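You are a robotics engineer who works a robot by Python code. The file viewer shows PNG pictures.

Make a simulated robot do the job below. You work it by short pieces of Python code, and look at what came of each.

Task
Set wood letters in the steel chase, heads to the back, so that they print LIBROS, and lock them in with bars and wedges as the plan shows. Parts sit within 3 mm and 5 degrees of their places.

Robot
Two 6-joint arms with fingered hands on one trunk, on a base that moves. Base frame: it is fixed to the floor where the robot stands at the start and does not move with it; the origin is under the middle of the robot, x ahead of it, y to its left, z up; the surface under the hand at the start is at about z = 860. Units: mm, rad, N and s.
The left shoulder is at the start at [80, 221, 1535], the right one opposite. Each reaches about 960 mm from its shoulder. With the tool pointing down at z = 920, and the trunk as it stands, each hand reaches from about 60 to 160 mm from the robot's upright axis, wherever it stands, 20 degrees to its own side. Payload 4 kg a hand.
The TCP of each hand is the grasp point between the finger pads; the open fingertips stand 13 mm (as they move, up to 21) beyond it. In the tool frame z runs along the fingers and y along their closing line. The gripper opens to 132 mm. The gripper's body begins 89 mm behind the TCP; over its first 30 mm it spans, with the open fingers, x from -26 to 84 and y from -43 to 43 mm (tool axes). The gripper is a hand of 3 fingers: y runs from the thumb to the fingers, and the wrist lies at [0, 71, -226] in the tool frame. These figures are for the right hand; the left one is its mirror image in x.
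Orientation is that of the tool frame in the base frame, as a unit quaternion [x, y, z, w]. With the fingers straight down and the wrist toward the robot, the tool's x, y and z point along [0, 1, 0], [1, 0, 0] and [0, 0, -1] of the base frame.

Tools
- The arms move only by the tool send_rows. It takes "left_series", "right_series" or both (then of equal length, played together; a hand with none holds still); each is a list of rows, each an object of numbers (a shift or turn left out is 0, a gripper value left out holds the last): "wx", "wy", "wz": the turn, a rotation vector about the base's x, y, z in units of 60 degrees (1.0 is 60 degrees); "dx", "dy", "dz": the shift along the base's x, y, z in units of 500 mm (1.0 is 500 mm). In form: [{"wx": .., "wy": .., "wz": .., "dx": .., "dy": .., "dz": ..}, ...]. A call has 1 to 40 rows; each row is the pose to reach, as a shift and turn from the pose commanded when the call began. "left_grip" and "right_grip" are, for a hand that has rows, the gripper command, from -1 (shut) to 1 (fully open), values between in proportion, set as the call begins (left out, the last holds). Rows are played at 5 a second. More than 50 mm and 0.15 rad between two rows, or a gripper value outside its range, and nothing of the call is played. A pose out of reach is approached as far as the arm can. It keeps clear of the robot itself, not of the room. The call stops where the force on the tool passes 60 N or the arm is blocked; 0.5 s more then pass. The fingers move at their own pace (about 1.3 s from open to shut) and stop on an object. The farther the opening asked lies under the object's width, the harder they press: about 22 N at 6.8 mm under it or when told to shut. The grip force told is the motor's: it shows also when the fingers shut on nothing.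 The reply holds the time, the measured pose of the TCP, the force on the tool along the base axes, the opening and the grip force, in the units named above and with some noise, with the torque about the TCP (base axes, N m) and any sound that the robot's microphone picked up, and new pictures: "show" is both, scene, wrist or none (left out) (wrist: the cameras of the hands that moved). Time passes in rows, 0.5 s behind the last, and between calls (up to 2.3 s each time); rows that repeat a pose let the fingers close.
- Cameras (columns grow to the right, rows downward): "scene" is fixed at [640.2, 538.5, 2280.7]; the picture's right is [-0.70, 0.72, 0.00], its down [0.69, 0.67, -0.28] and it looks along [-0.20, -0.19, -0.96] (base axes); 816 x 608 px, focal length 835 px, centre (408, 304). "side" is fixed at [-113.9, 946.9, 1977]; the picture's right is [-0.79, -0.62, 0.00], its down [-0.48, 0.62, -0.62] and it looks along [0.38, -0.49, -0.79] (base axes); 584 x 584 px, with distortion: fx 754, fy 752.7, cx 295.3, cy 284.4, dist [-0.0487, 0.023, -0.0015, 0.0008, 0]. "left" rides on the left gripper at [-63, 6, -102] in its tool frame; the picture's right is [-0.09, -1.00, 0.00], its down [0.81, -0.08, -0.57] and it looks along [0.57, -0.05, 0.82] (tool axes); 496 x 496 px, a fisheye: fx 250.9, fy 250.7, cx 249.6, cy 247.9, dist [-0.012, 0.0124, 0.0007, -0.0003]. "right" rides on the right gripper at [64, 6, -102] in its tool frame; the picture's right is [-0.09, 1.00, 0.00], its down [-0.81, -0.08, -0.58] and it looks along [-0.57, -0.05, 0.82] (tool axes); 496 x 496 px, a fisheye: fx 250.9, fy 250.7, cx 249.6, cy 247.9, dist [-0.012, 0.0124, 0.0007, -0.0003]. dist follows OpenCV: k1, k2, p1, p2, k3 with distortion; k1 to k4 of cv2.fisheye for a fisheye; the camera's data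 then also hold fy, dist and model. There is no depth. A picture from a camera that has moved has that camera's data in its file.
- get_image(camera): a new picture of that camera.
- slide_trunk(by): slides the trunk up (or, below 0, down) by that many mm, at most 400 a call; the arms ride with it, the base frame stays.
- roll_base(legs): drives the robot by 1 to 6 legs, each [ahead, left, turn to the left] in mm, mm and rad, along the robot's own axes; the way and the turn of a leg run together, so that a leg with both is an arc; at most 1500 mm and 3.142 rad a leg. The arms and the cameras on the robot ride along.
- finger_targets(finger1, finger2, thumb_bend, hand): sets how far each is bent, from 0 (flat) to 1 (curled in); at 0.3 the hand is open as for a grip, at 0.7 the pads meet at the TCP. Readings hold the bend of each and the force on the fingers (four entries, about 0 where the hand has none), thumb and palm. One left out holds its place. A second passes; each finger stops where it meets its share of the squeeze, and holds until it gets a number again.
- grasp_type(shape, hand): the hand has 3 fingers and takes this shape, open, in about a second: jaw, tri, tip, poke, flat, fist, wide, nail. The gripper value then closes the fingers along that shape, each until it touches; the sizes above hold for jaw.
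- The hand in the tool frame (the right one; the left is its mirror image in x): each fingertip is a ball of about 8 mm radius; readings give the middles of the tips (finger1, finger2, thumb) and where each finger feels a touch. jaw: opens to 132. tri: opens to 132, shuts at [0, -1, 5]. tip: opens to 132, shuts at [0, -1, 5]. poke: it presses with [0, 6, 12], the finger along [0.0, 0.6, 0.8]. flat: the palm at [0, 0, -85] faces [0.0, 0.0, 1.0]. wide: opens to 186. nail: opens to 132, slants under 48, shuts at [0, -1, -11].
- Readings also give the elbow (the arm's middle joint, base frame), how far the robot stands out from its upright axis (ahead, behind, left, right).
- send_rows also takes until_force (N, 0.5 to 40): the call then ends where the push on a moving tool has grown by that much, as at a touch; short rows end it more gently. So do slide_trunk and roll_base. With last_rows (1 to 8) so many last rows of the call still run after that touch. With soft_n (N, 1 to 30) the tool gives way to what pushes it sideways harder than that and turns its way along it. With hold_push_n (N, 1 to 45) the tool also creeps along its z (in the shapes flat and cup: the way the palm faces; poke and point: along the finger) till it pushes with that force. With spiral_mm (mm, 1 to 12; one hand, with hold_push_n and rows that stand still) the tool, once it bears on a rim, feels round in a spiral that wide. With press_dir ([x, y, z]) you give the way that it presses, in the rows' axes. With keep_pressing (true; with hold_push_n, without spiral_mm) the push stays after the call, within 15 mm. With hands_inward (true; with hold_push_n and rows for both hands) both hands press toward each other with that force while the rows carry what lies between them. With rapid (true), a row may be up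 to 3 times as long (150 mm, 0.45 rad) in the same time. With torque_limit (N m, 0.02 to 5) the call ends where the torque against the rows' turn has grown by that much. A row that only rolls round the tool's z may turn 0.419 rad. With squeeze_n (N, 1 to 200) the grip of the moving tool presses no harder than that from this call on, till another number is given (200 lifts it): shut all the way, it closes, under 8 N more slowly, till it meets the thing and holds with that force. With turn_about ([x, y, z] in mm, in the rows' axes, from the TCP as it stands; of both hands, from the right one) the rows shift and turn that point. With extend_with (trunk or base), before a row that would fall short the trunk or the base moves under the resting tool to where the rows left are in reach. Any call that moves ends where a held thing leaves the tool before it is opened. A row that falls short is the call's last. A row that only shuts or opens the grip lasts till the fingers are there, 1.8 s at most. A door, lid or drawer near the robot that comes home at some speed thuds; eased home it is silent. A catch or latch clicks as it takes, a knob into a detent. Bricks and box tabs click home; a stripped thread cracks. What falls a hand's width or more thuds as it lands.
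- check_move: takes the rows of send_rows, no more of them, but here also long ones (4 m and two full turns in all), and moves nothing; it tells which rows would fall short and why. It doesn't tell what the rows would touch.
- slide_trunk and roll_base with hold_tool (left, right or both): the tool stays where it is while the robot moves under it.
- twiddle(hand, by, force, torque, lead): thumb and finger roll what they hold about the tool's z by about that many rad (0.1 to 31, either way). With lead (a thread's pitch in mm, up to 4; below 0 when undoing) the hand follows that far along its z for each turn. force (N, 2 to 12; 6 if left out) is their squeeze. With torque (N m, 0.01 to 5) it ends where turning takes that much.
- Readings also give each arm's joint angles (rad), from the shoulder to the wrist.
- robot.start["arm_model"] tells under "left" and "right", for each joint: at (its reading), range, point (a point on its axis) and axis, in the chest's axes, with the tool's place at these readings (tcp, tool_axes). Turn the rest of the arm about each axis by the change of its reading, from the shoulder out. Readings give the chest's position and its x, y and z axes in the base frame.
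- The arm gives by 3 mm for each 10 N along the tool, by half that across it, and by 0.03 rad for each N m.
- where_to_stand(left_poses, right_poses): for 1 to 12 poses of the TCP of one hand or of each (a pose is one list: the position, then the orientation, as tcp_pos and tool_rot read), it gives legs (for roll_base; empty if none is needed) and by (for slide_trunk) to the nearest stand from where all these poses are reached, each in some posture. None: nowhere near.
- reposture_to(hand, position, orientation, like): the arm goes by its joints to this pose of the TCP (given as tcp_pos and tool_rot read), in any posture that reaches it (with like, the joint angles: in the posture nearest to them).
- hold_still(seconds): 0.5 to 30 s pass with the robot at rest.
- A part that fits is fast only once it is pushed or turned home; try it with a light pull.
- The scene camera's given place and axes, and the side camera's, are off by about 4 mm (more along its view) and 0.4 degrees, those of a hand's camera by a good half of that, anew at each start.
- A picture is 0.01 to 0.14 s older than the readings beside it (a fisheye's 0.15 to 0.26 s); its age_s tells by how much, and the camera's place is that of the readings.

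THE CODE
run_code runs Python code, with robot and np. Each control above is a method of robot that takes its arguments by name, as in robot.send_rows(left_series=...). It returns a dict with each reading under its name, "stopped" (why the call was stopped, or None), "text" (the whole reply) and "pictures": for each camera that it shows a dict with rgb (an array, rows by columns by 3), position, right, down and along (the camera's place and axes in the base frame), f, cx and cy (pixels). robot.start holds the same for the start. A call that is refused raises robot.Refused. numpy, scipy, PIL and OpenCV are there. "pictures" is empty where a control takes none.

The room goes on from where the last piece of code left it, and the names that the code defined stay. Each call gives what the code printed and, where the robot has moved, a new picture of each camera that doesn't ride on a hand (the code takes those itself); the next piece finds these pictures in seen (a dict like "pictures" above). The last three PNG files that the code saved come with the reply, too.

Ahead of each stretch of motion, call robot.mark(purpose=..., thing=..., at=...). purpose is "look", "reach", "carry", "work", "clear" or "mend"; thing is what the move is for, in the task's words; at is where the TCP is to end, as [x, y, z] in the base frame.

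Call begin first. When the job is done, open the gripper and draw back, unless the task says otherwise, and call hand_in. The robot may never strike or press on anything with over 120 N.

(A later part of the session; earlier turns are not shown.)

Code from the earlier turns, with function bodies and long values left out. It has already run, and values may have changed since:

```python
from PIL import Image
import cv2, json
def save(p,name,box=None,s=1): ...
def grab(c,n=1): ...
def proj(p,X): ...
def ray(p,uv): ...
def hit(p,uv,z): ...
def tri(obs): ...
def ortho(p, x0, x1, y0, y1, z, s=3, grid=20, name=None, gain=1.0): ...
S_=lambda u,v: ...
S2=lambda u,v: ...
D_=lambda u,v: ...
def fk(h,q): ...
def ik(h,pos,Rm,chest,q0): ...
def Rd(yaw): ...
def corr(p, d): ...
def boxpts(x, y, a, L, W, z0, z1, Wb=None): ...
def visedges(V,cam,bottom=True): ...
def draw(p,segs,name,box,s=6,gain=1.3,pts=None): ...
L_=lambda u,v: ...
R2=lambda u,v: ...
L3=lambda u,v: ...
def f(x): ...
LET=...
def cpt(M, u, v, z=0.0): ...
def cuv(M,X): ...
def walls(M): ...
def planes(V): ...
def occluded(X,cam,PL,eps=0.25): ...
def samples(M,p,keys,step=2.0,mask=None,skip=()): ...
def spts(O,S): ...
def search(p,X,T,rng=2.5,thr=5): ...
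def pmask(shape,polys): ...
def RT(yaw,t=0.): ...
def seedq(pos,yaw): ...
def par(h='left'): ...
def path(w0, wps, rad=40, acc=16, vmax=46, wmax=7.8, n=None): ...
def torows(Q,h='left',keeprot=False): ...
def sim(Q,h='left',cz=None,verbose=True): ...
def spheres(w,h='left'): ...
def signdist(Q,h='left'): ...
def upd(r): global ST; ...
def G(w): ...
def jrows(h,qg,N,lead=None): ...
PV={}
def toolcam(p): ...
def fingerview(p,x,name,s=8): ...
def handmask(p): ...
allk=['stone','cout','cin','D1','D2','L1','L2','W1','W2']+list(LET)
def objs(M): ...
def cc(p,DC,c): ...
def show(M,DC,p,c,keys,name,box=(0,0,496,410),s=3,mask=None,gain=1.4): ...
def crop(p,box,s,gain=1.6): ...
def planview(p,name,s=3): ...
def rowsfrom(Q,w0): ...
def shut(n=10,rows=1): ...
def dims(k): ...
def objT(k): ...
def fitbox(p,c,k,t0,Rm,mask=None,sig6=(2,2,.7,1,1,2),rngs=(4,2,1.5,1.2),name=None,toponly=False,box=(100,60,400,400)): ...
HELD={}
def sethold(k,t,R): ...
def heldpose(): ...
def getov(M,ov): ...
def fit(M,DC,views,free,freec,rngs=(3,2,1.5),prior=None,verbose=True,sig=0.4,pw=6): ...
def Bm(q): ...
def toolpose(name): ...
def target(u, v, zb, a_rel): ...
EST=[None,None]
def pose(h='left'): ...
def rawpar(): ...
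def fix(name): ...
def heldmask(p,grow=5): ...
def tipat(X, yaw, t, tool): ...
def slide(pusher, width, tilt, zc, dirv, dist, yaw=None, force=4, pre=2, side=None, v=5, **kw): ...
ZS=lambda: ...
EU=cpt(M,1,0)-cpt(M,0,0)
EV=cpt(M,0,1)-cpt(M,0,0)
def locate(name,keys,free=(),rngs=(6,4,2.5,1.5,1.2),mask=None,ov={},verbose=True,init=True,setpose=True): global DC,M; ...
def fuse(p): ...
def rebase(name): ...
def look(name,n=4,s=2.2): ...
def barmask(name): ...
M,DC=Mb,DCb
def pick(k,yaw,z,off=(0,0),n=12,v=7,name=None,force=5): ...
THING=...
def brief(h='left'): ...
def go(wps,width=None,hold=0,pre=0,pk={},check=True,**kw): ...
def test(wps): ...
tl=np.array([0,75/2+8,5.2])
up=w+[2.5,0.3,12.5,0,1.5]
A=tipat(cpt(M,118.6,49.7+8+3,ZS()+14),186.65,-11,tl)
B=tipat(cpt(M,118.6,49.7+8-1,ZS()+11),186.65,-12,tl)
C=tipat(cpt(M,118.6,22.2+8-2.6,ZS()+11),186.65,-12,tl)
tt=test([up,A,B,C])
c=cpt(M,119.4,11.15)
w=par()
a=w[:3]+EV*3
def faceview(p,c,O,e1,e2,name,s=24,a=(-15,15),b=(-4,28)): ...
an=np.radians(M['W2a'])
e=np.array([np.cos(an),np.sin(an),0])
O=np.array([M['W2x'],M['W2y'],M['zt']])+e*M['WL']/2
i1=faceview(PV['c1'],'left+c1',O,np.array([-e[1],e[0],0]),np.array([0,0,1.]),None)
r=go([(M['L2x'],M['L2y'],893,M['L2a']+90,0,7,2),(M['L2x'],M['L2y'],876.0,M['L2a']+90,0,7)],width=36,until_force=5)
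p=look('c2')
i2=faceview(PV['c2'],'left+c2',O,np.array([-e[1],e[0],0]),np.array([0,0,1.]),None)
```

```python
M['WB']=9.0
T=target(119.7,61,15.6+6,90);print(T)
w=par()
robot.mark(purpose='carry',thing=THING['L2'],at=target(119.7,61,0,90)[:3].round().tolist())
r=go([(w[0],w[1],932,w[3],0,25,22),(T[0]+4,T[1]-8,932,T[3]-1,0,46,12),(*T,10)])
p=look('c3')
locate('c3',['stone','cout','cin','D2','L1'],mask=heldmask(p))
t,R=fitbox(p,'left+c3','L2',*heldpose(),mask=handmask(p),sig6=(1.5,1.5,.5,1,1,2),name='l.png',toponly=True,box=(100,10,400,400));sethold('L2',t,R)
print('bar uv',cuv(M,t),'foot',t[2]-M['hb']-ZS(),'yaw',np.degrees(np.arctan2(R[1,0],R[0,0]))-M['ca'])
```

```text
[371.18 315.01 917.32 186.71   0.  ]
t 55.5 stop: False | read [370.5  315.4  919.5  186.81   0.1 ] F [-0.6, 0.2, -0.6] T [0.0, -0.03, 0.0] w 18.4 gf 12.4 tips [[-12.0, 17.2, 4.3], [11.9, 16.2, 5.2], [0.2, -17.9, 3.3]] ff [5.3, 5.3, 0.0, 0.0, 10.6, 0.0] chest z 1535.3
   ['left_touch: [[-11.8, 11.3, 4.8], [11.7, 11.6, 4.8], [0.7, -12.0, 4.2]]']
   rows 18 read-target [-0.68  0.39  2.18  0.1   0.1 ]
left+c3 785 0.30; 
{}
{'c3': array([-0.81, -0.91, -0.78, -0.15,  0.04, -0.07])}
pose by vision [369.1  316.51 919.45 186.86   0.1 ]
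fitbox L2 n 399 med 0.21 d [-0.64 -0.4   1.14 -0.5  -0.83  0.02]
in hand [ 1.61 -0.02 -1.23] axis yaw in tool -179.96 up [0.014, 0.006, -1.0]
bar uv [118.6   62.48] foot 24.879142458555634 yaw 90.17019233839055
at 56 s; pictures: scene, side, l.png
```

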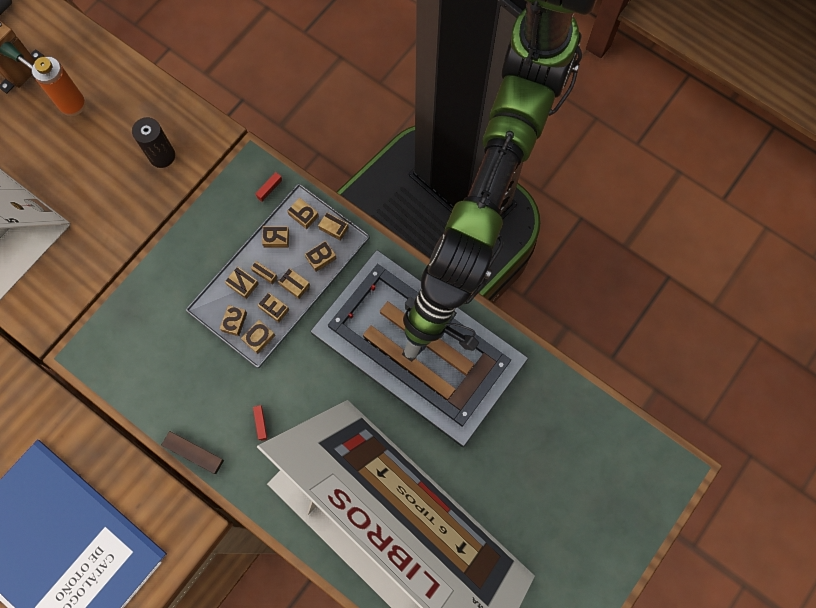

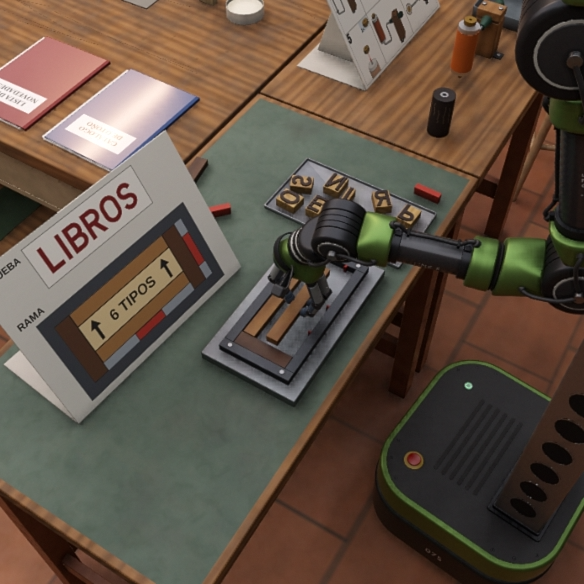

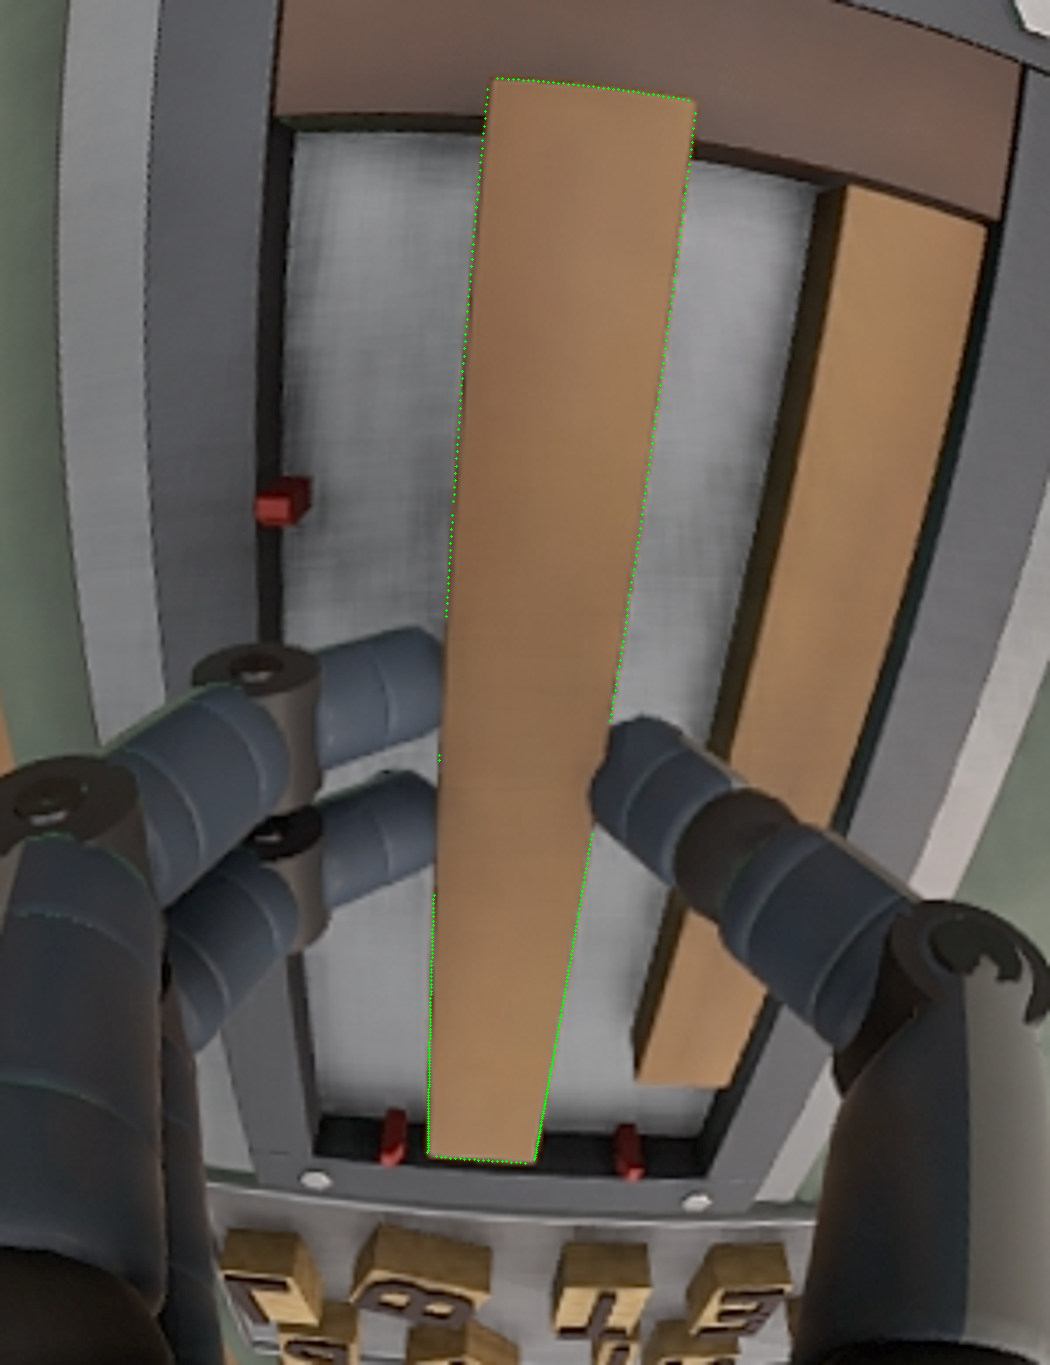

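```python
hm=heldmask(p)
Mx,Dx=fit({**M,'L1h':0.},DC,[(p,'left+c3',['stone','cout','cin','D2','L1'],handmask(p)|hm)],['L1x','L1y','L1a'],['c3'],rngs=(3,2,1.2));print(cuv(M,[Mx['L1x'],Mx['L1y']]))
def chaseview(p,c,u0,u1,v0,v1,z,name=None,s=6,gain=1.4,grid=10):
    q=cc(p,DC,c);U,V=np.meshgrid(u0+(np.arange(int((u1-u0)*s))+.5)/s,v0+(np.arange(int((v1-v0)*s))+.5)/s)
    X=cpt(M,0,0,ZS()+z)+U[...,None]*EU+V[...,None]*EV;uv=proj(q,X).astype(np.float32)
    im=cv2.remap(p['rgb'],uv[...,0],uv[...,1],cv2.INTER_CUBIC);im=np.ascontiguousarray((255*(im/255.)**(1/gain)).astype(np.uint8))
    if grid:
      for u in np.arange(np.ceil(u0/grid)*grid,u1,grid):
        cv2.putText(im,'%d'%u,(int((u-u0)*s)-10,12),0,.4,(0,255,255),1)
        for v in np.arange(np.ceil(v0/grid)*grid,v1,grid): cv2.circle(im,(int((u-u0)*s),int((v-v0)*s)),1,(0,255,255),-1)
      for v in np.arange(np.ceil(v0/grid)*grid,v1,grid): cv2.putText(im,'%d'%v,(2,int((v-v0)*s)+4),0,.4,(0,255,255),1)
    if name: Image.fromarray(im).save(name)
    return im
DC['c3']=Dx['c3']
i1=chaseview(PV['c3'],'left+c3',10,130,-12,36,15.6,s=11);i2=chaseview(PV['b6'],'left+b6',10,130,-12,36,15.6,s=11)
Image.fromarray(np.vstack([i1,i2])).save('a.png')
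```

```text
left+c3 784 0.24; 
{'L1x': 420.95, 'L1y': 319.68, 'L1a': 96.63}
{'c3': array([-0.66, -0.4 , -0.82, -0.05,  0.02, -0.06])}
[119.86  10.64]
at 56 s; pictures: a.png
```

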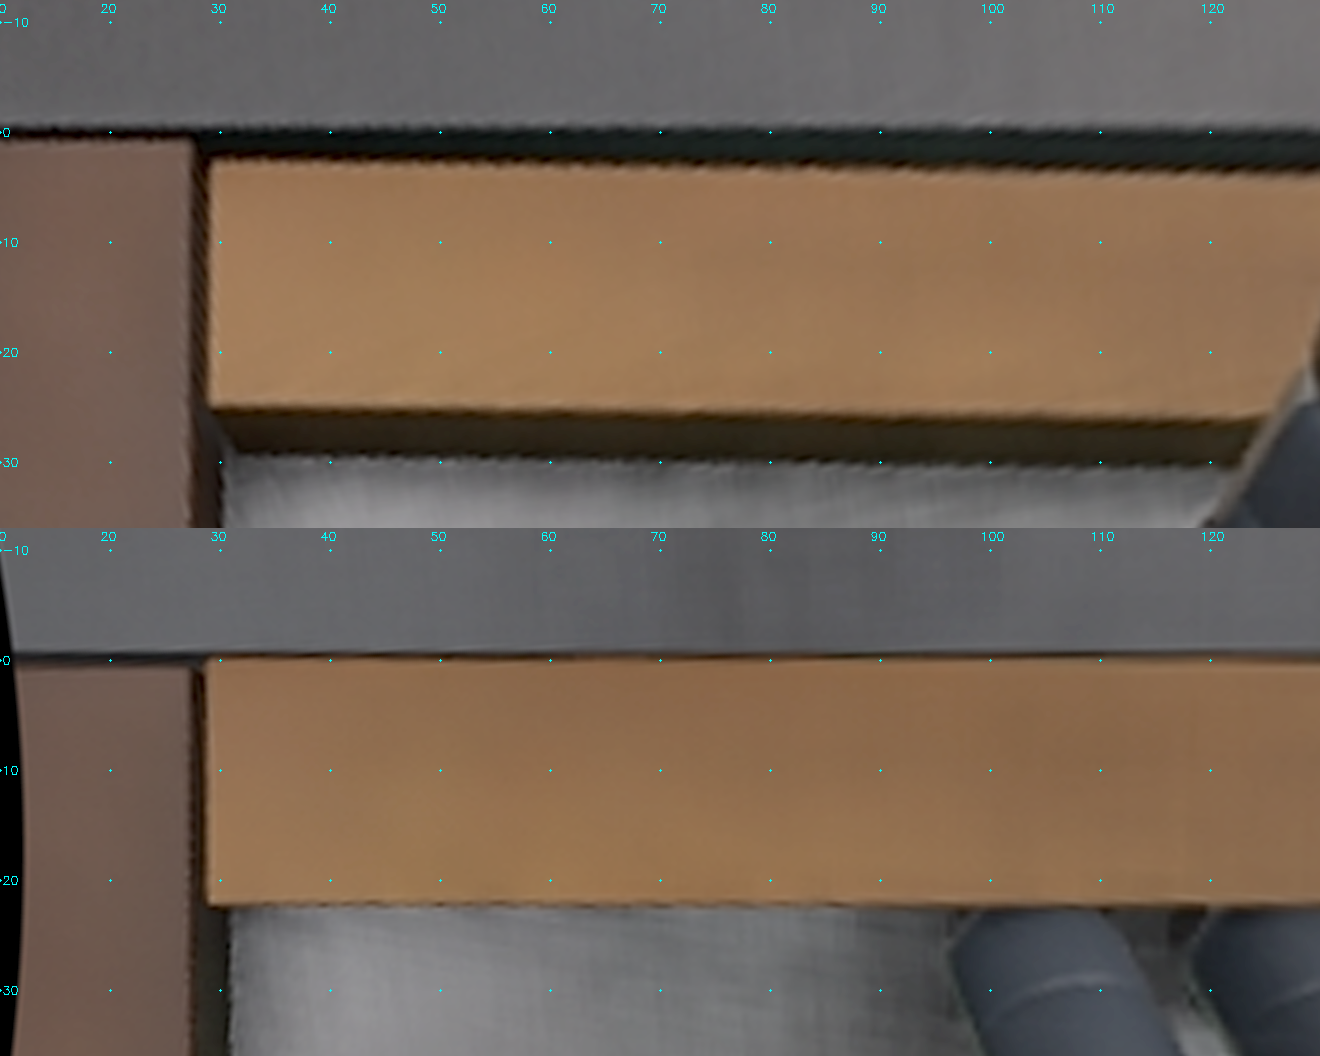

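```python
c=cpt(M,119.8,14.6);M.update(L1x=c[0],L1y=c[1],L1a=M['ca']+90-0.8)
locate('c3',['stone','cout','cin','D2','L1'],['L1x','L1y','L1a'],mask=hm,rngs=(2,1.5,1.2),init=False);print(cuv(M,[M['L1x'],M['L1y']]))
t,R=fitbox(p,'left+c3','L2',*heldpose(),mask=handmask(p),sig6=(1.5,1.5,.3,1,1,2),toponly=True);sethold('L2',t,R)
print('bar uv',cuv(M,t),'foot',t[2]-M['hb']-ZS(),'yaw',np.degrees(np.arctan2(R[1,0],R[0,0]))-M['ca'])
A=target(120.0,61,1.6,90);B=target(120.0,51,1.6,90);print(A,B)
robot.mark(purpose='mend',thing=THING['L1'],at=B[:3].round().tolist())
r=go([(A[0],A[1],913,A[3],0,4,2),(*A,6,2),(*B,3)],until_force=3)
p=look('c4')
c=cpt(M,119.8,11.2);M.update(L1x=c[0],L1y=c[1],L1a=M['ca']+90)
locate('c4',['stone','cout','cin','D2'],mask=heldmask(p))
t,R=fitbox(p,'left+c4','L2',*heldpose(),mask=handmask(p),sig6=(1.5,1.5,.3,1,1,2),toponly=True);sethold('L2',t,R)
print('bar uv',cuv(M,t),'foot',t[2]-M['hb']-ZS(),'yaw',np.degrees(np.arctan2(R[1,0],R[0,0]))-M['ca'])
chaseview(p,'left+c4',-5,260,-15,120,15.6,'a.png',s=5.5)
```

```text
left+c3 894 0.21; 
{'L1x': 416.63, 'L1y': 319.25, 'L1a': 95.92}
{'c3': array([-0.72, -0.59, -0.8 , -0.1 ,  0.04, -0.07])}
pose by vision [369.22 316.39 919.6  186.87   0.1 ]
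[119.79  14.98]
fitbox L2 n 399 med 0.19 d [-0.11  0.02  0.21 -0.3  -0.15  0.01]
in hand [ 1.72  0.01 -1.44] axis yaw in tool -179.97 up [0.017, 0.011, -1.0]
bar uv [118.85  62.4 ] foot 25.2365885356877 yaw 90.18253397310707
[370.75 315.42 895.97 186.68   0.  ] [380.69 316.57 895.97 186.68   0.  ]
t 57.2 stop: True | read [372.3  315.4  904.2  186.81  -0.16] F [-0.4, -0.1, 0.0] T [-0.01, 0.02, 0.03] w 18.4 gf 11.9 tips [[-11.3, 16.0, 5.0], [11.7, 15.9, 4.8], [0.2, -17.9, 3.3]] ff [5.3, 5.8, 0.0, 0.0, 11.1, 0.0] chest z 1535.3
   ['left_touch: [[-11.1, 10.5, 4.9], [11.9, 10.6, 4.0], [-0.2, -12.1, 4.4]]', "stopped in row 6 (left hand): the force on the tool changed by as much as was asked; the commanded pose now lies on the row's line, as far along as the tool got"]
   rows 8 read-target [-8.39 -1.17  8.23  0.12 -0.16]
left+c4 634 0.25; 
{}
{'c4': array([-0.7 , -0.95, -0.27,  0.02,  0.03, -0.  ])}
pose by vision [371.3  316.16 902.71 186.79  -0.18]
fitbox L2 n 393 med 0.22 d [-0.03 -0.24  0.05 -0.17 -0.03 -0.12]
in hand [ 1.75 -0.23 -1.5 ] axis yaw in tool -179.85 up [0.018, 0.014, -1.0]
bar uv [119.35  60.13] foot 8.393056750889286 yaw 89.99666769802397
at 57 s; pictures: scene, side, l.png, a.png
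```

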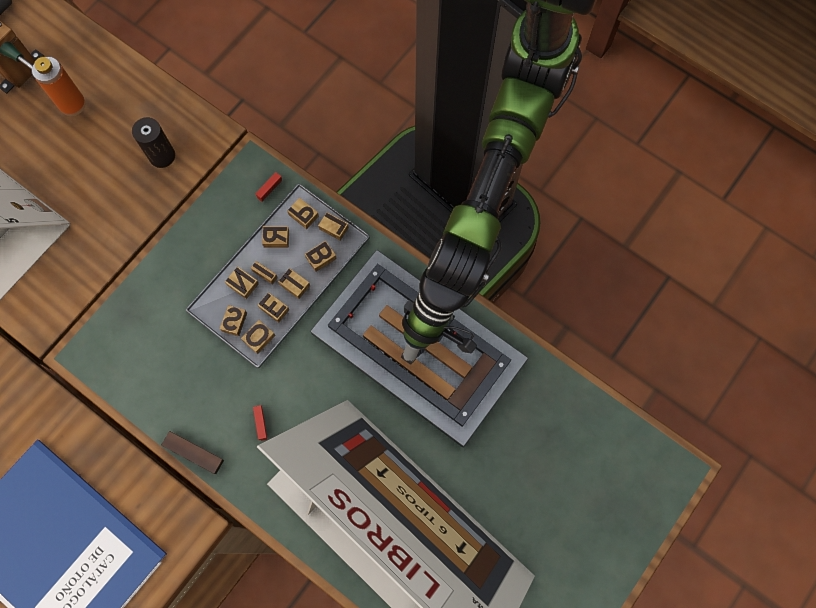

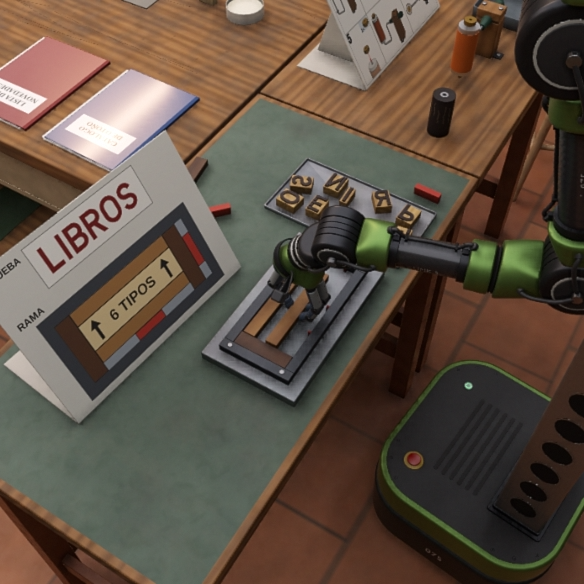

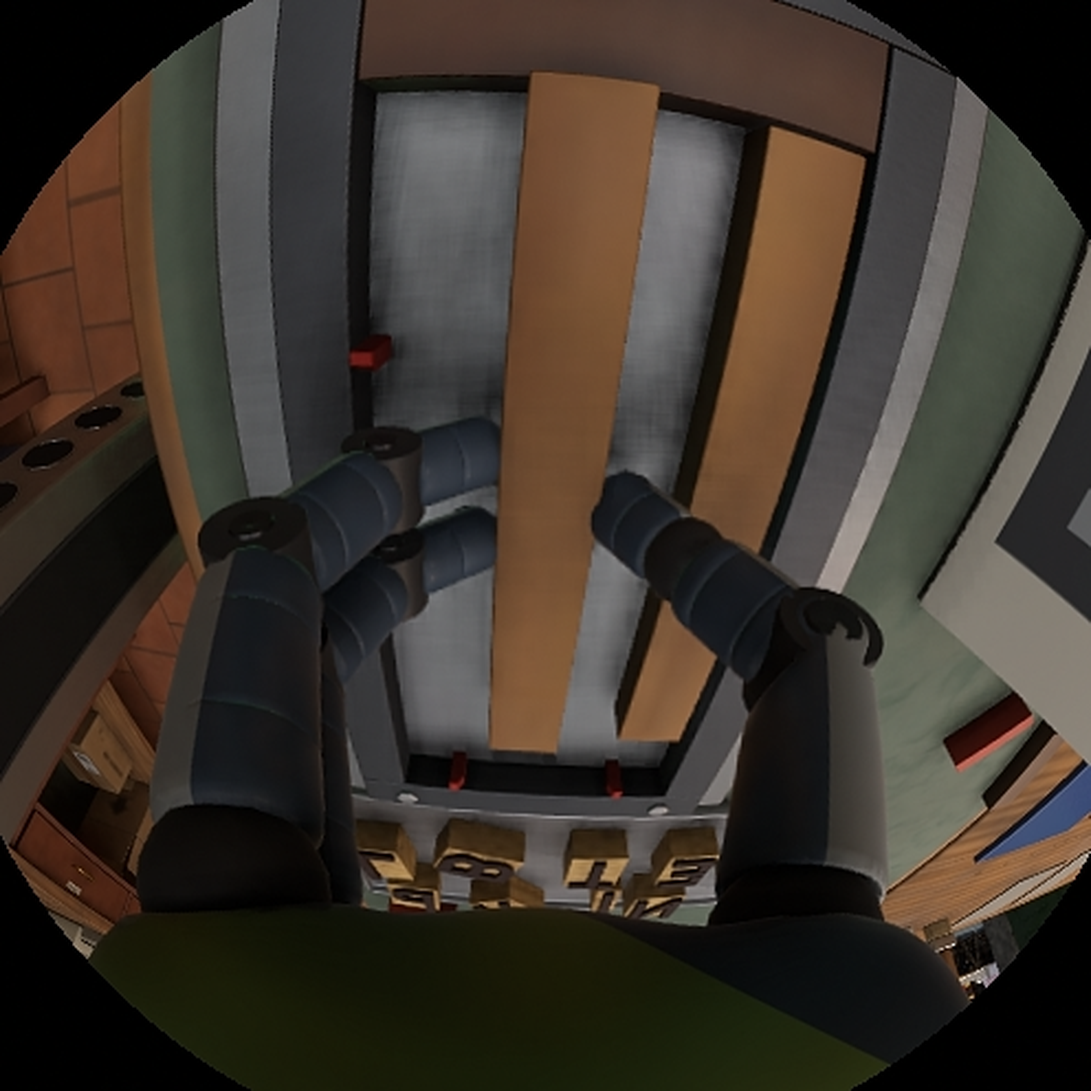

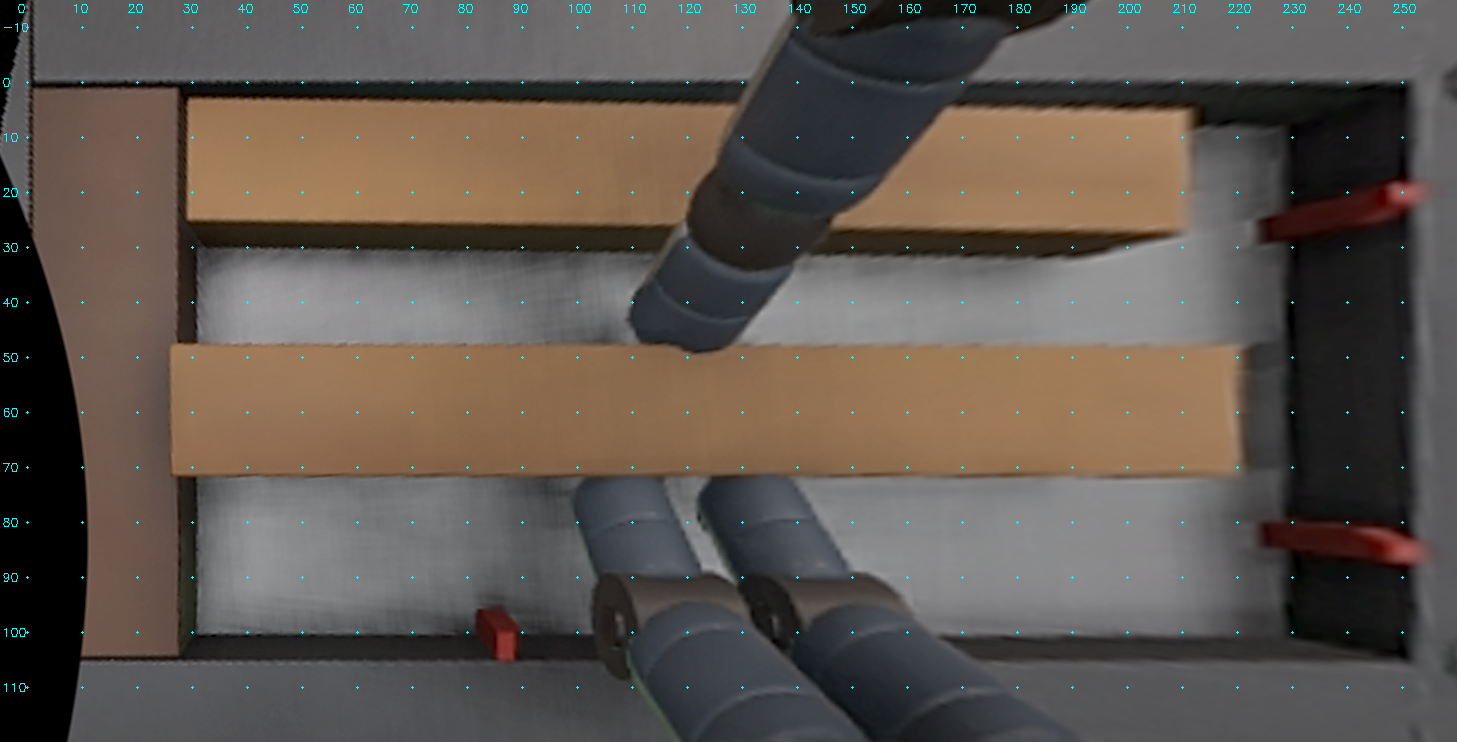

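```python
A=target(120.0,59.5,1.8,90);B=target(120.0,51.3,1.8,90);print(A,B)
robot.mark(purpose='mend',thing=THING['L1'],at=B[:3].round().tolist())
r=go([(*A,4,2),(*B,3)],until_force=4)
p=look('c5')
locate('c5',['stone','cout','cin','D2'],mask=heldmask(p),setpose=False);tp=toolpose('c5');print('vision',tp[0],'cmd',pose()[0])
print('bar uv',cuv(M,tp[0]+tp[1]@HELD['t']))
chaseview(p,'left+c5',-5,260,-15,120,15.6,'l.png',s=5.5)
```

```text
[372.   315.59 896.12 186.8    0.  ] [380.15 316.54 896.12 186.8    0.  ]
t 58.6 stop: False | read [379.8  316.4  897.1  186.81  -0.16] F [-0.9, 0.0, 1.3] T [-0.01, -0.05, 0.0] w 18.2 gf 11.5 tips [[-11.5, 16.9, 3.9], [11.7, 15.9, 4.8], [0.2, -17.9, 3.3]] ff [5.9, 6.6, 0.1, 0.0, 14.7, 0.0] chest z 1535.4
   ['left_touch: [[-12.4, 11.0, 6.0], [11.1, 11.3, 5.3], [0.3, -15.5, 2.5]]']
   rows 5 read-target [-0.35 -0.14  0.98  0.01 -0.16]
left+c5 619 0.22; 
{}
{'c5': array([-0.63,  0.27,  0.3 ,  0.01,  0.07,  0.01])}
vision [378.83 315.84 896.11] cmd [380.15 316.54 896.12]
bar uv [120.55  52.69]
at 59 s; pictures: scene, side, l.png
```

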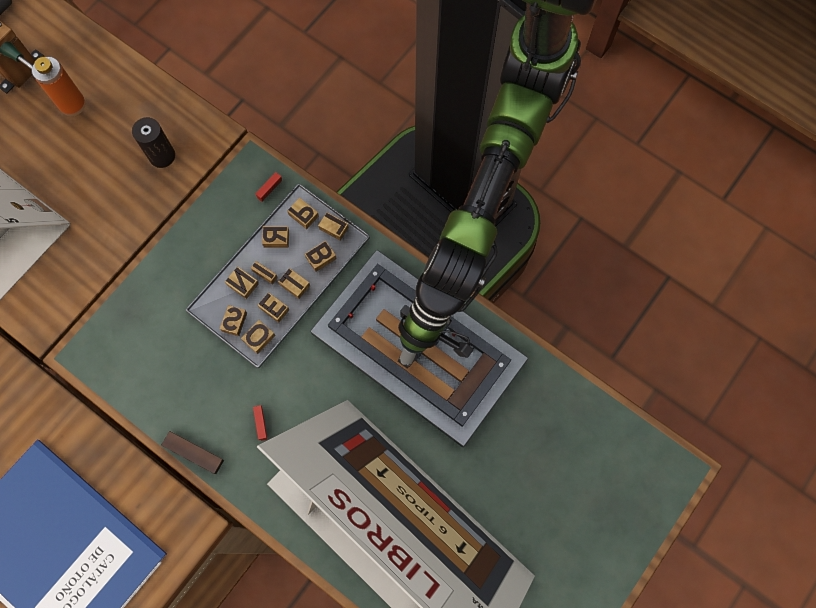

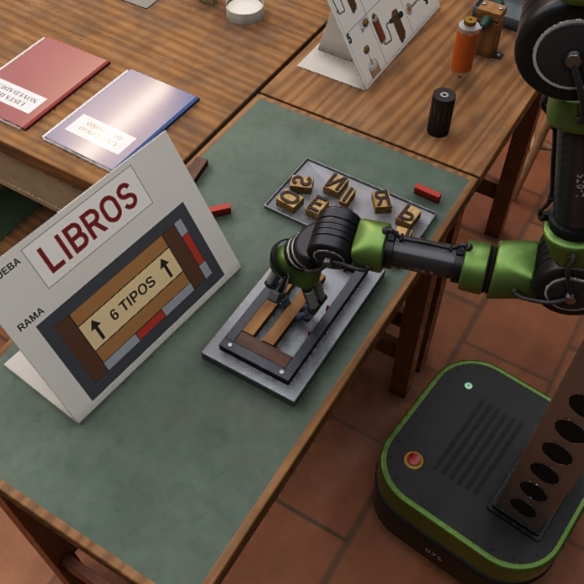

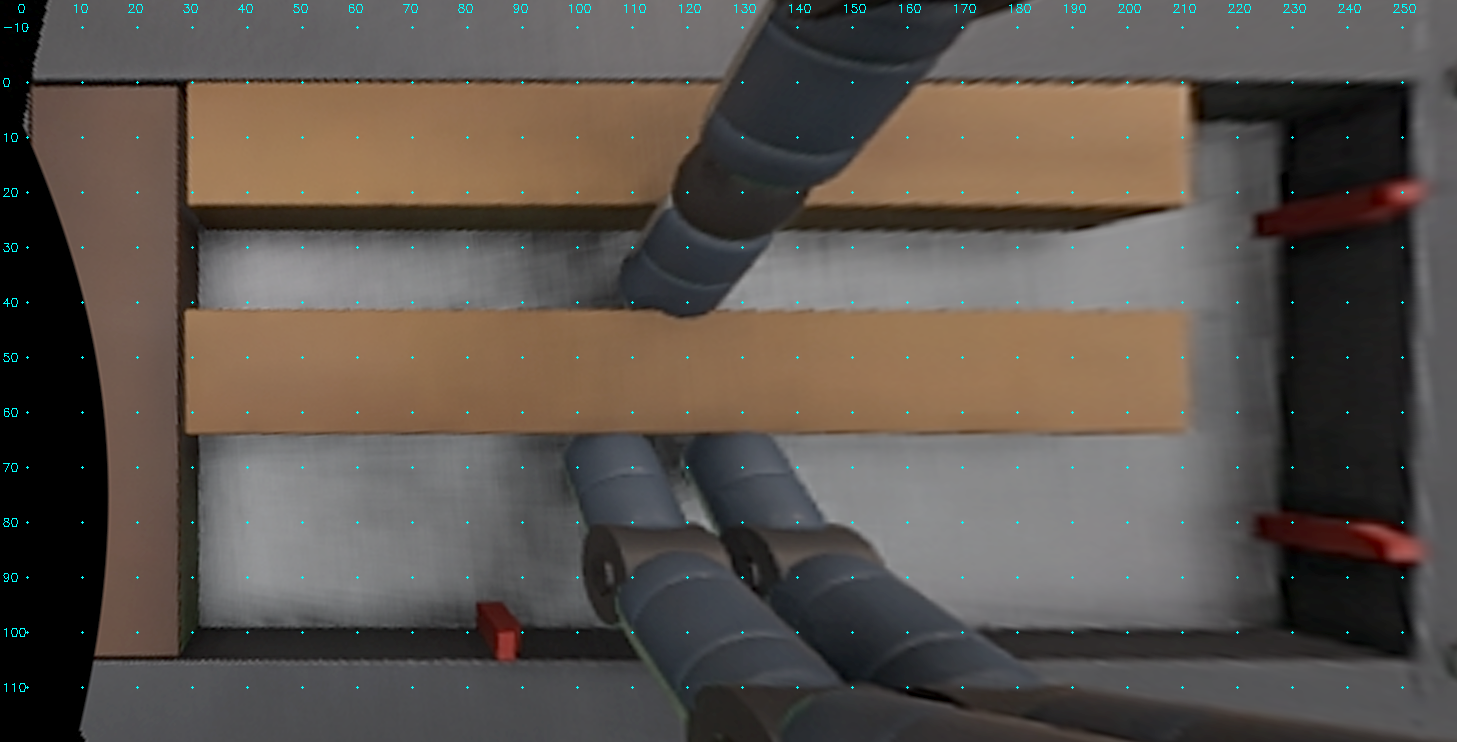

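```python
EST[0]=(EST[0]+tp[0])/2
A=target(119.9,65.5,1.5,90);B=target(119.9,65.5,-0.2,90);print(A,B)
robot.mark(purpose='carry',thing=THING['L2'],at=B[:3].round().tolist())
r=go([(*A,7,1.5),(*B,2)],until_force=4)
p=look('c6')
locate('c6',['stone','cout','cin','D2','L1'],mask=heldmask(p))
t,R=fitbox(p,'left+c6','L2',*heldpose(),mask=handmask(p),sig6=(1.5,1.5,.3,1,1,2),toponly=True);sethold('L2',t,R)
uv=cuv(M,t);print('bar uv',uv,'foot',t[2]-M['hb']-ZS(),'yaw',np.degrees(np.arctan2(R[1,0],R[0,0]))-M['ca'])
p0,Rc=pose();X0=p0+Rc@np.array([0,-(27.5/2+8.6),4.]);print('thumb',cuv(M,X0),X0[2]-ZS())
chaseview(p,'left+c6',-5,260,-15,120,15.6,'l.png',s=5.5)
```

```text
[366.03 315.   895.82 186.8    0.  ] [366.03 315.   894.12 186.8    0.  ]
t 59.7 stop: False | read [368.6  314.5  896.3  186.81  -0.25] F [0.5, -0.3, 1.8] T [-0.03, 0.01, -0.02] w 18.2 gf 11.7 tips [[-11.5, 16.9, 3.9], [11.7, 15.9, 4.8], [0.2, -17.9, 3.3]] ff [5.6, 6.0, 0.0, 0.0, 11.8, 0.1] chest z 1535.4
   ['left_touch: [[-12.4, 10.7, 4.7], [10.8, 11.2, 5.2], [-0.7, -12.0, 4.9]]']
   rows 3 read-target [ 2.57 -0.5   2.18  0.01 -0.25]
left+c6 835 0.20; 
{}
{'c6': array([-1.1 , -0.21, -0.13, -0.03,  0.05, -0.03])}
pose by vision [367.58 314.54 895.79 186.85  -0.26]
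fitbox L2 n 401 med 0.24 d [ 0.26  0.06 -0.01 -0.15  0.23  0.31]
in hand [ 1.48 -0.17 -1.49] axis yaw in tool 179.84 up [0.014, 0.017, -1.0]
bar uv [120.27  64.08] foot 1.4673450205131076 yaw 90.36273326233308
thumb [118.71  41.88] 11.71072819869471
at 60 s; pictures: scene, side, l.png
```

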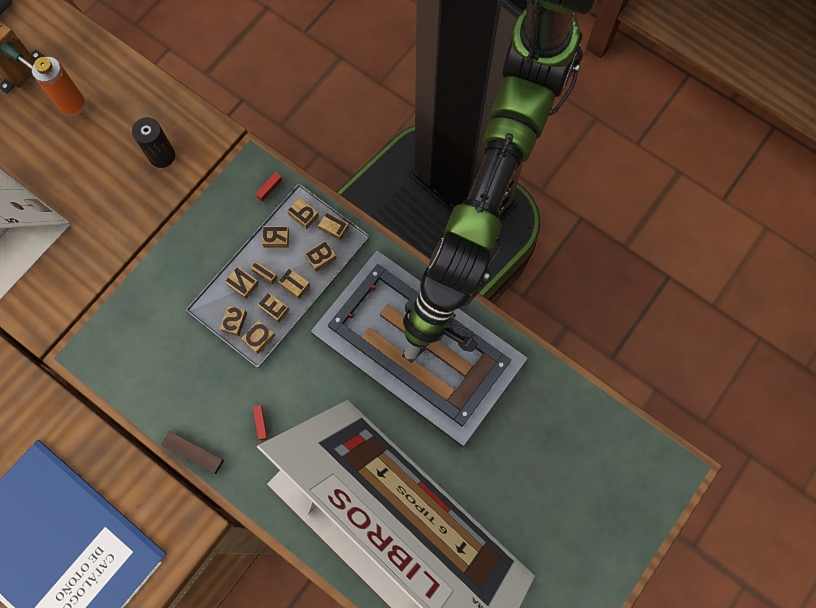

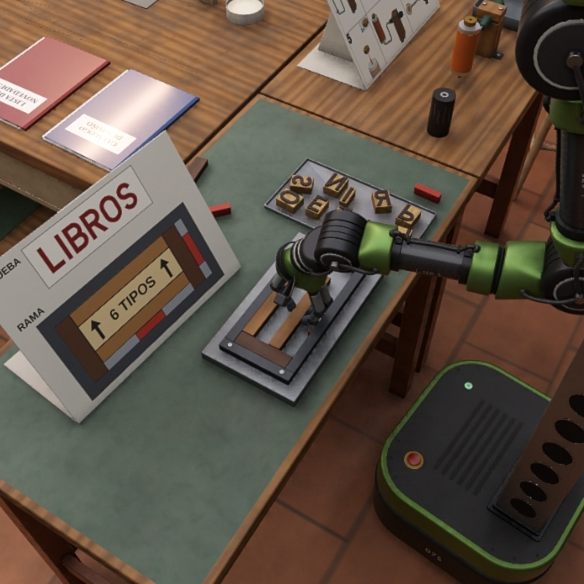

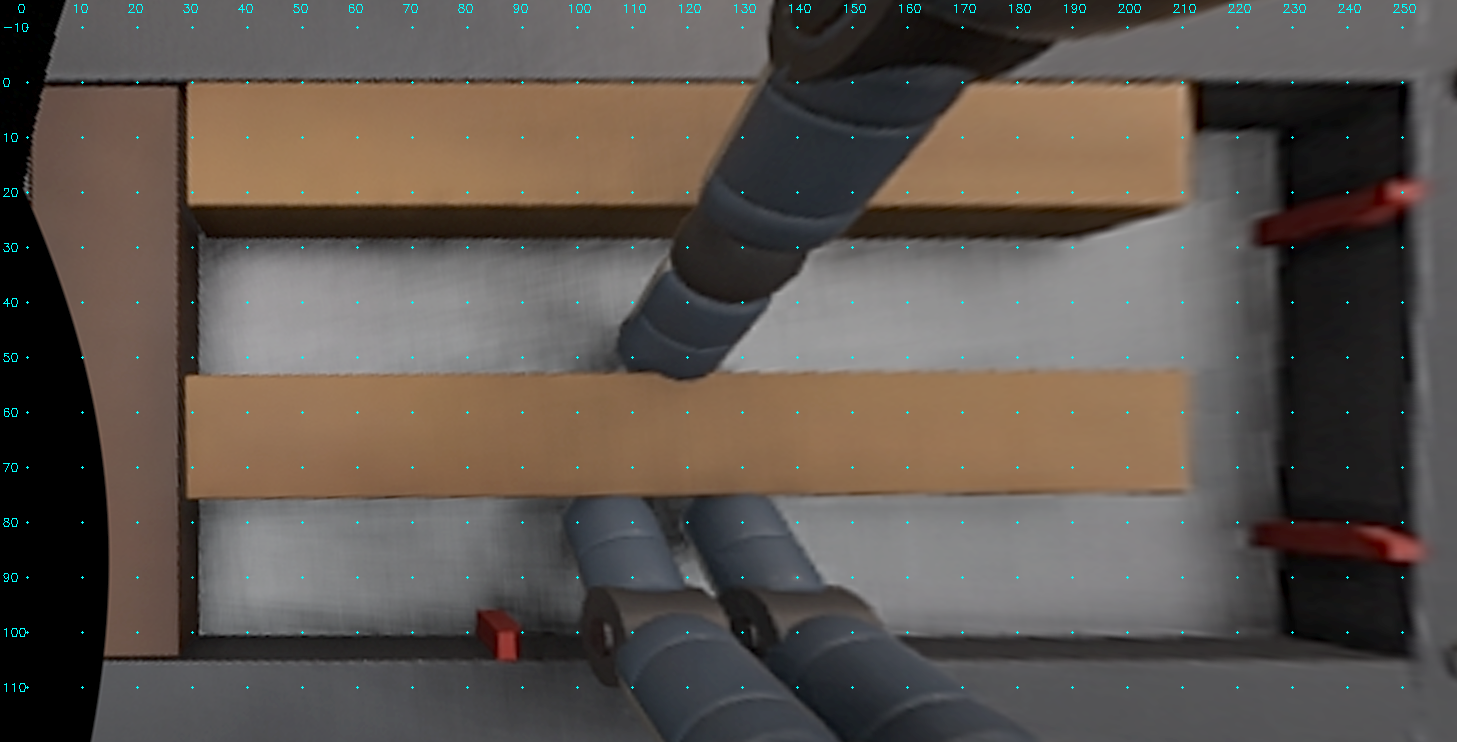

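```python
EST[0][2]-=0.6
robot.mark(purpose='work',thing=THING['L2'],at=cpt(M,120,83,904).round().tolist())
r=slide('thumb',27.5,22,ZS()+12.0,EV,21.3,yaw=186.65,side=EU*2.0,force=5,v=4)
p=look('c7')
c=cpt(M,120,81.9);M.update(L2x=c[0],L2y=c[1],L2a=M['ca']+90,L2z=1.)
locate('c7',['stone','cout','cin','D2','L1'])
chaseview(p,'left+c7',-5,260,-15,120,15.6,'a.png',s=5.5)
```

```text
t 63.4 stop: False | read [348.3  310.3  904.1  186.63  22.36] F [0.1, 0.1, 0.2] T [-0.04, -0.03, -0.01] w 26.9 gf 0.0 tips [[-11.5, 20.5, 5.2], [12.1, 22.0, 5.5], [-0.2, -23.2, 3.5]] ff [0.0, 0.0, 0.0, 0.0, 0.3, 0.0] chest z 1535.3
   rows 13 read-target [-1.47 -0.23 -0.17 -0.02  0.36]
pusher at uv [120.71  63.18] z 11.999999999999993
left+c7 785 0.21; 
{}
{'c7': array([ 0.74,  0.37,  0.67, -0.01,  0.15, -0.08])}
pose by vision [349.37 310.66 903.48 186.74  22.31]
at 63 s; pictures: scene, side, l.png, a.png
```

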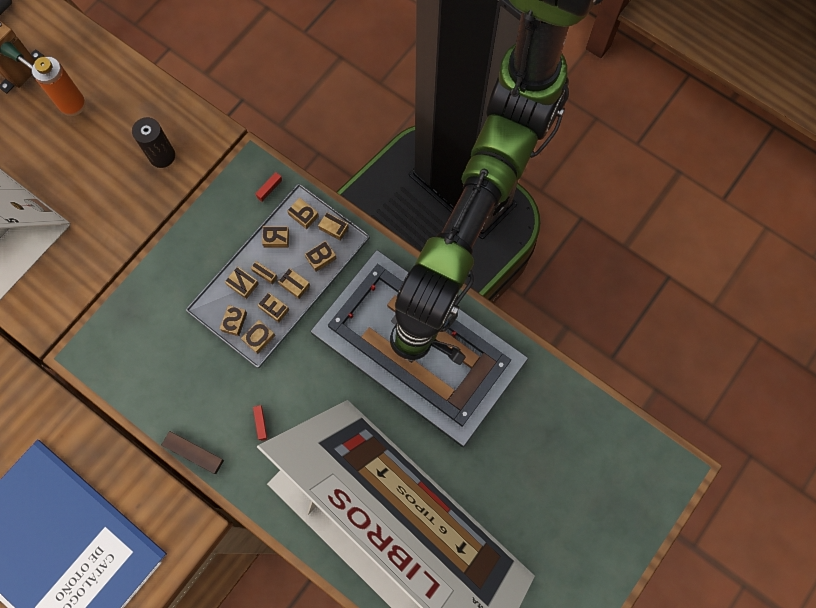

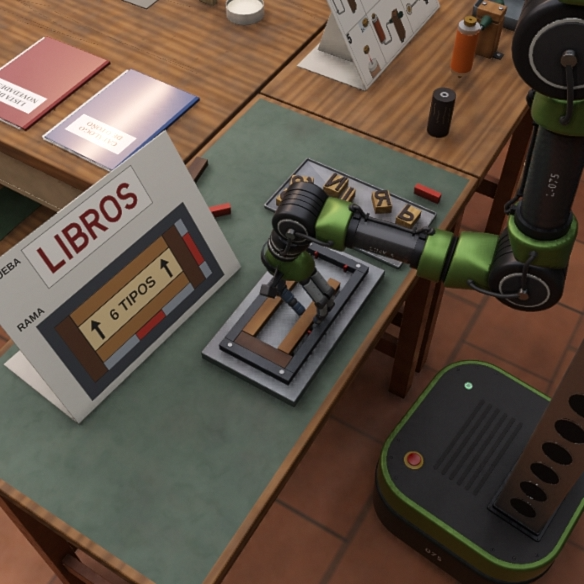

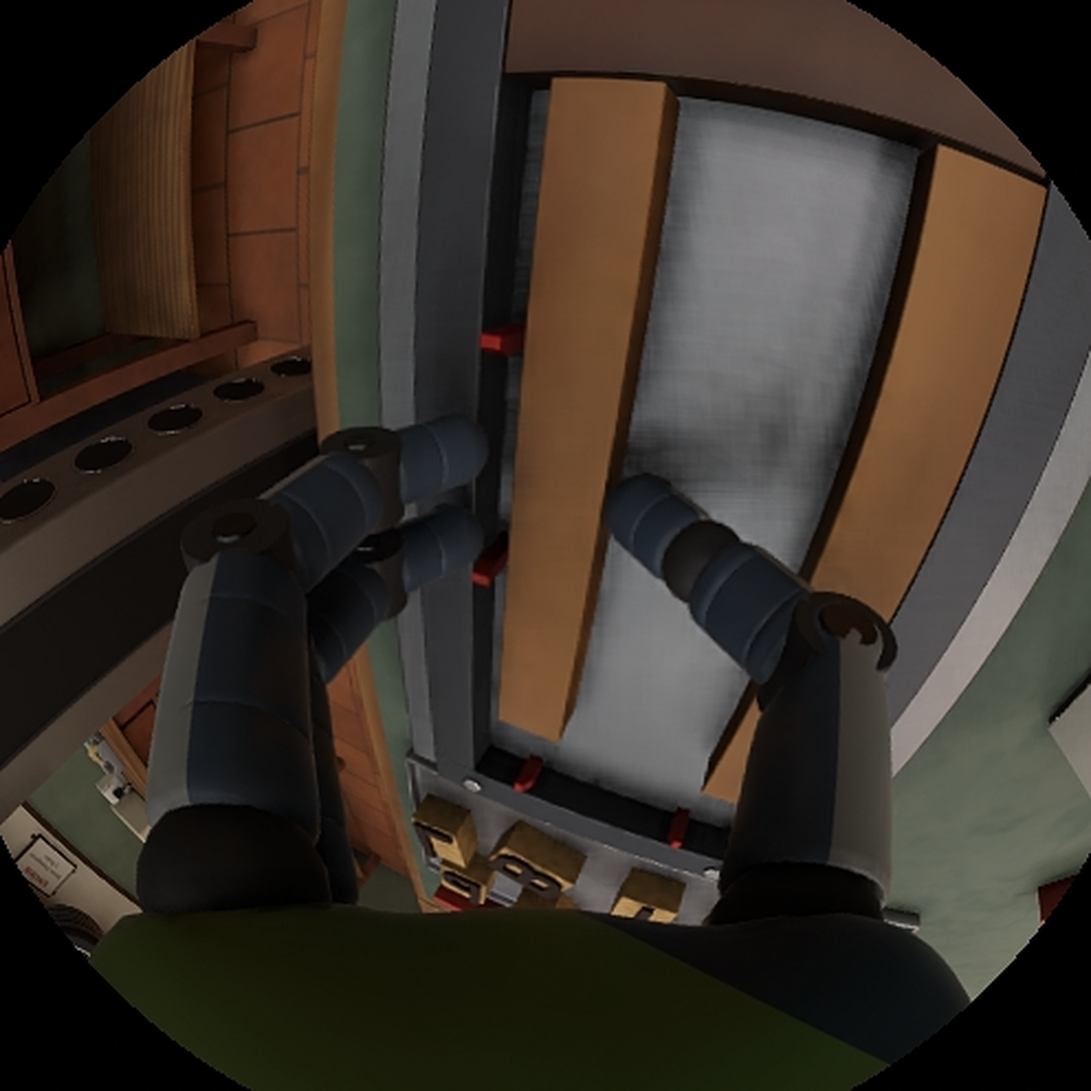

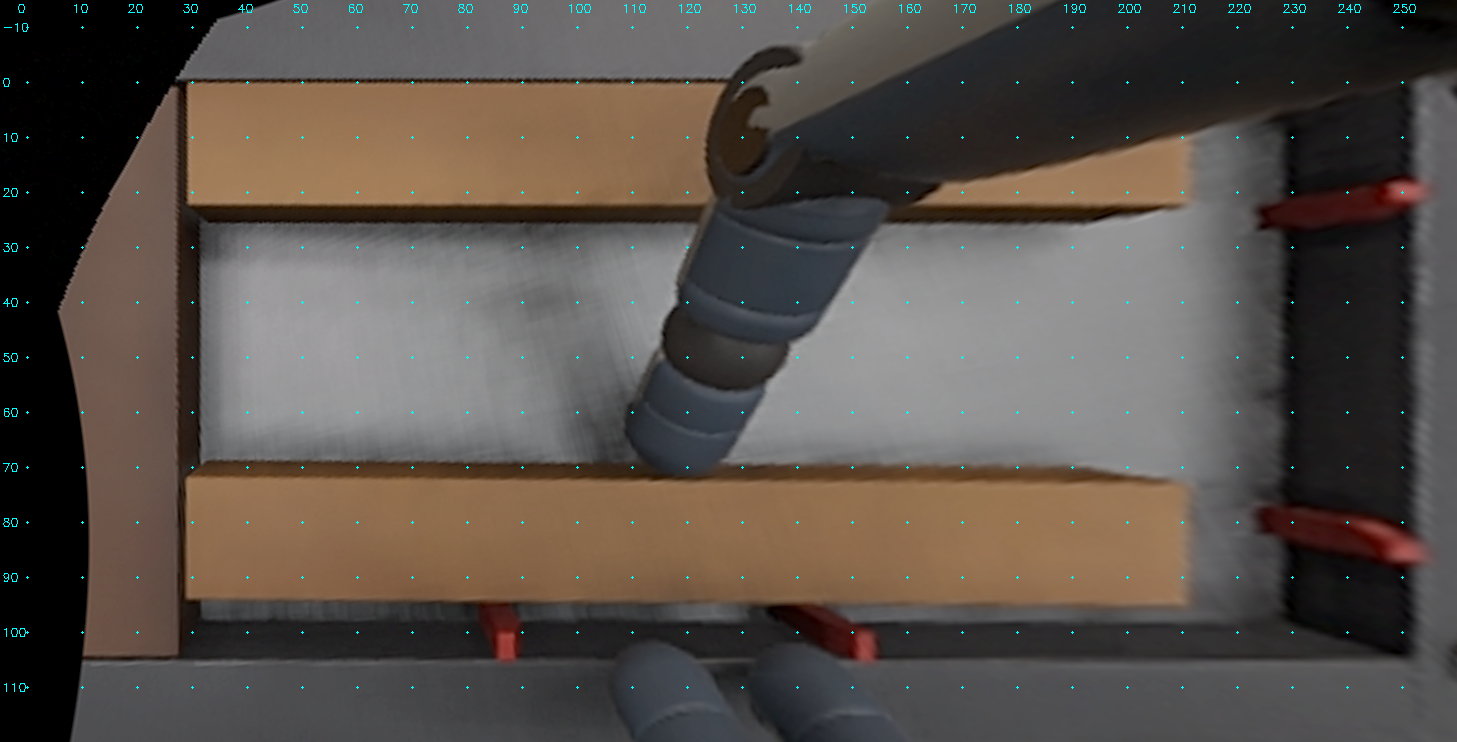

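```python
c=cpt(M,120,83.4);M.update(L2x=c[0],L2y=c[1],L2a=M['ca']+89.7)
locate('c7',['stone','cout','cin','D2','L1','L2'],['L2x','L2y','L2a'],rngs=(2,1.5,1.2),init=False);print(cuv(M,[M['L2x'],M['L2y']]))
w=par();a=w[:3]-EV*4
wp=[(a[0],a[1],a[2]+0.5,w[3],w[4],6,2),(a[0]+4,a[1],945,w[3]-4,22,25,18),(470,175,975,95,22,46,60),(560,85,965,10,28,46,60),(M['Sx'],M['Sy'],918,-58,3,46,10),(M['Sx'],M['Sy'],908,M['Sa']-90,0,10)]
Q=path(par(),wp,wmax=8.2);o=sim(Q);print(o[:,5],signdist(Q))
print(robot.check_move(left_series=torows(Q))['text'])
```

```text
left+c7 1068 0.20; 
{'L2x': 348.66, 'L2y': 311.51, 'L2a': 96.28}
{'c7': array([ 0.72,  0.38,  0.68,  0.  ,  0.16, -0.07])}
pose by vision [349.36 310.66 903.47 186.74  22.31]
[119.6   83.39]
left 37 rows; ik err max 5.3, q6 -2.01..-1.33, elbow min 0.61, |q7| max 2.94, max dq 0.15
[-1.33 -1.38 -1.44 -1.45 -1.47 -1.5  -1.52 -1.55 -1.57 -1.6  -1.64 -1.67 -1.7  -1.74 -1.77 -1.8  -1.83 -1.85 -1.87 -1.89 -1.9  -1.92 -1.92 -1.93 -1.95 -1.99
 -2.01 -2.01 -2.01 -2.01 -1.99 -1.96 -1.93 -1.9  -1.89 -1.86 -1.85] 84.3367241133455
left hand would fall short: row 28, 29, 30, 31 (row 28: joint 5 at its end (1 is at the shoulder); short by 6.0 mm and 0.175 rad; another posture of the arm reaches the last pose; with extend_with the robot looks for a place from which the rows are in reach)
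left fingertips at the last pose, as now bent (base frame): [[571.0, 19.0, 903.0], [592.0, 30.0, 903.0], [561.0, 64.0, 904.0]]
at 63 s; pictures: scene, side
```

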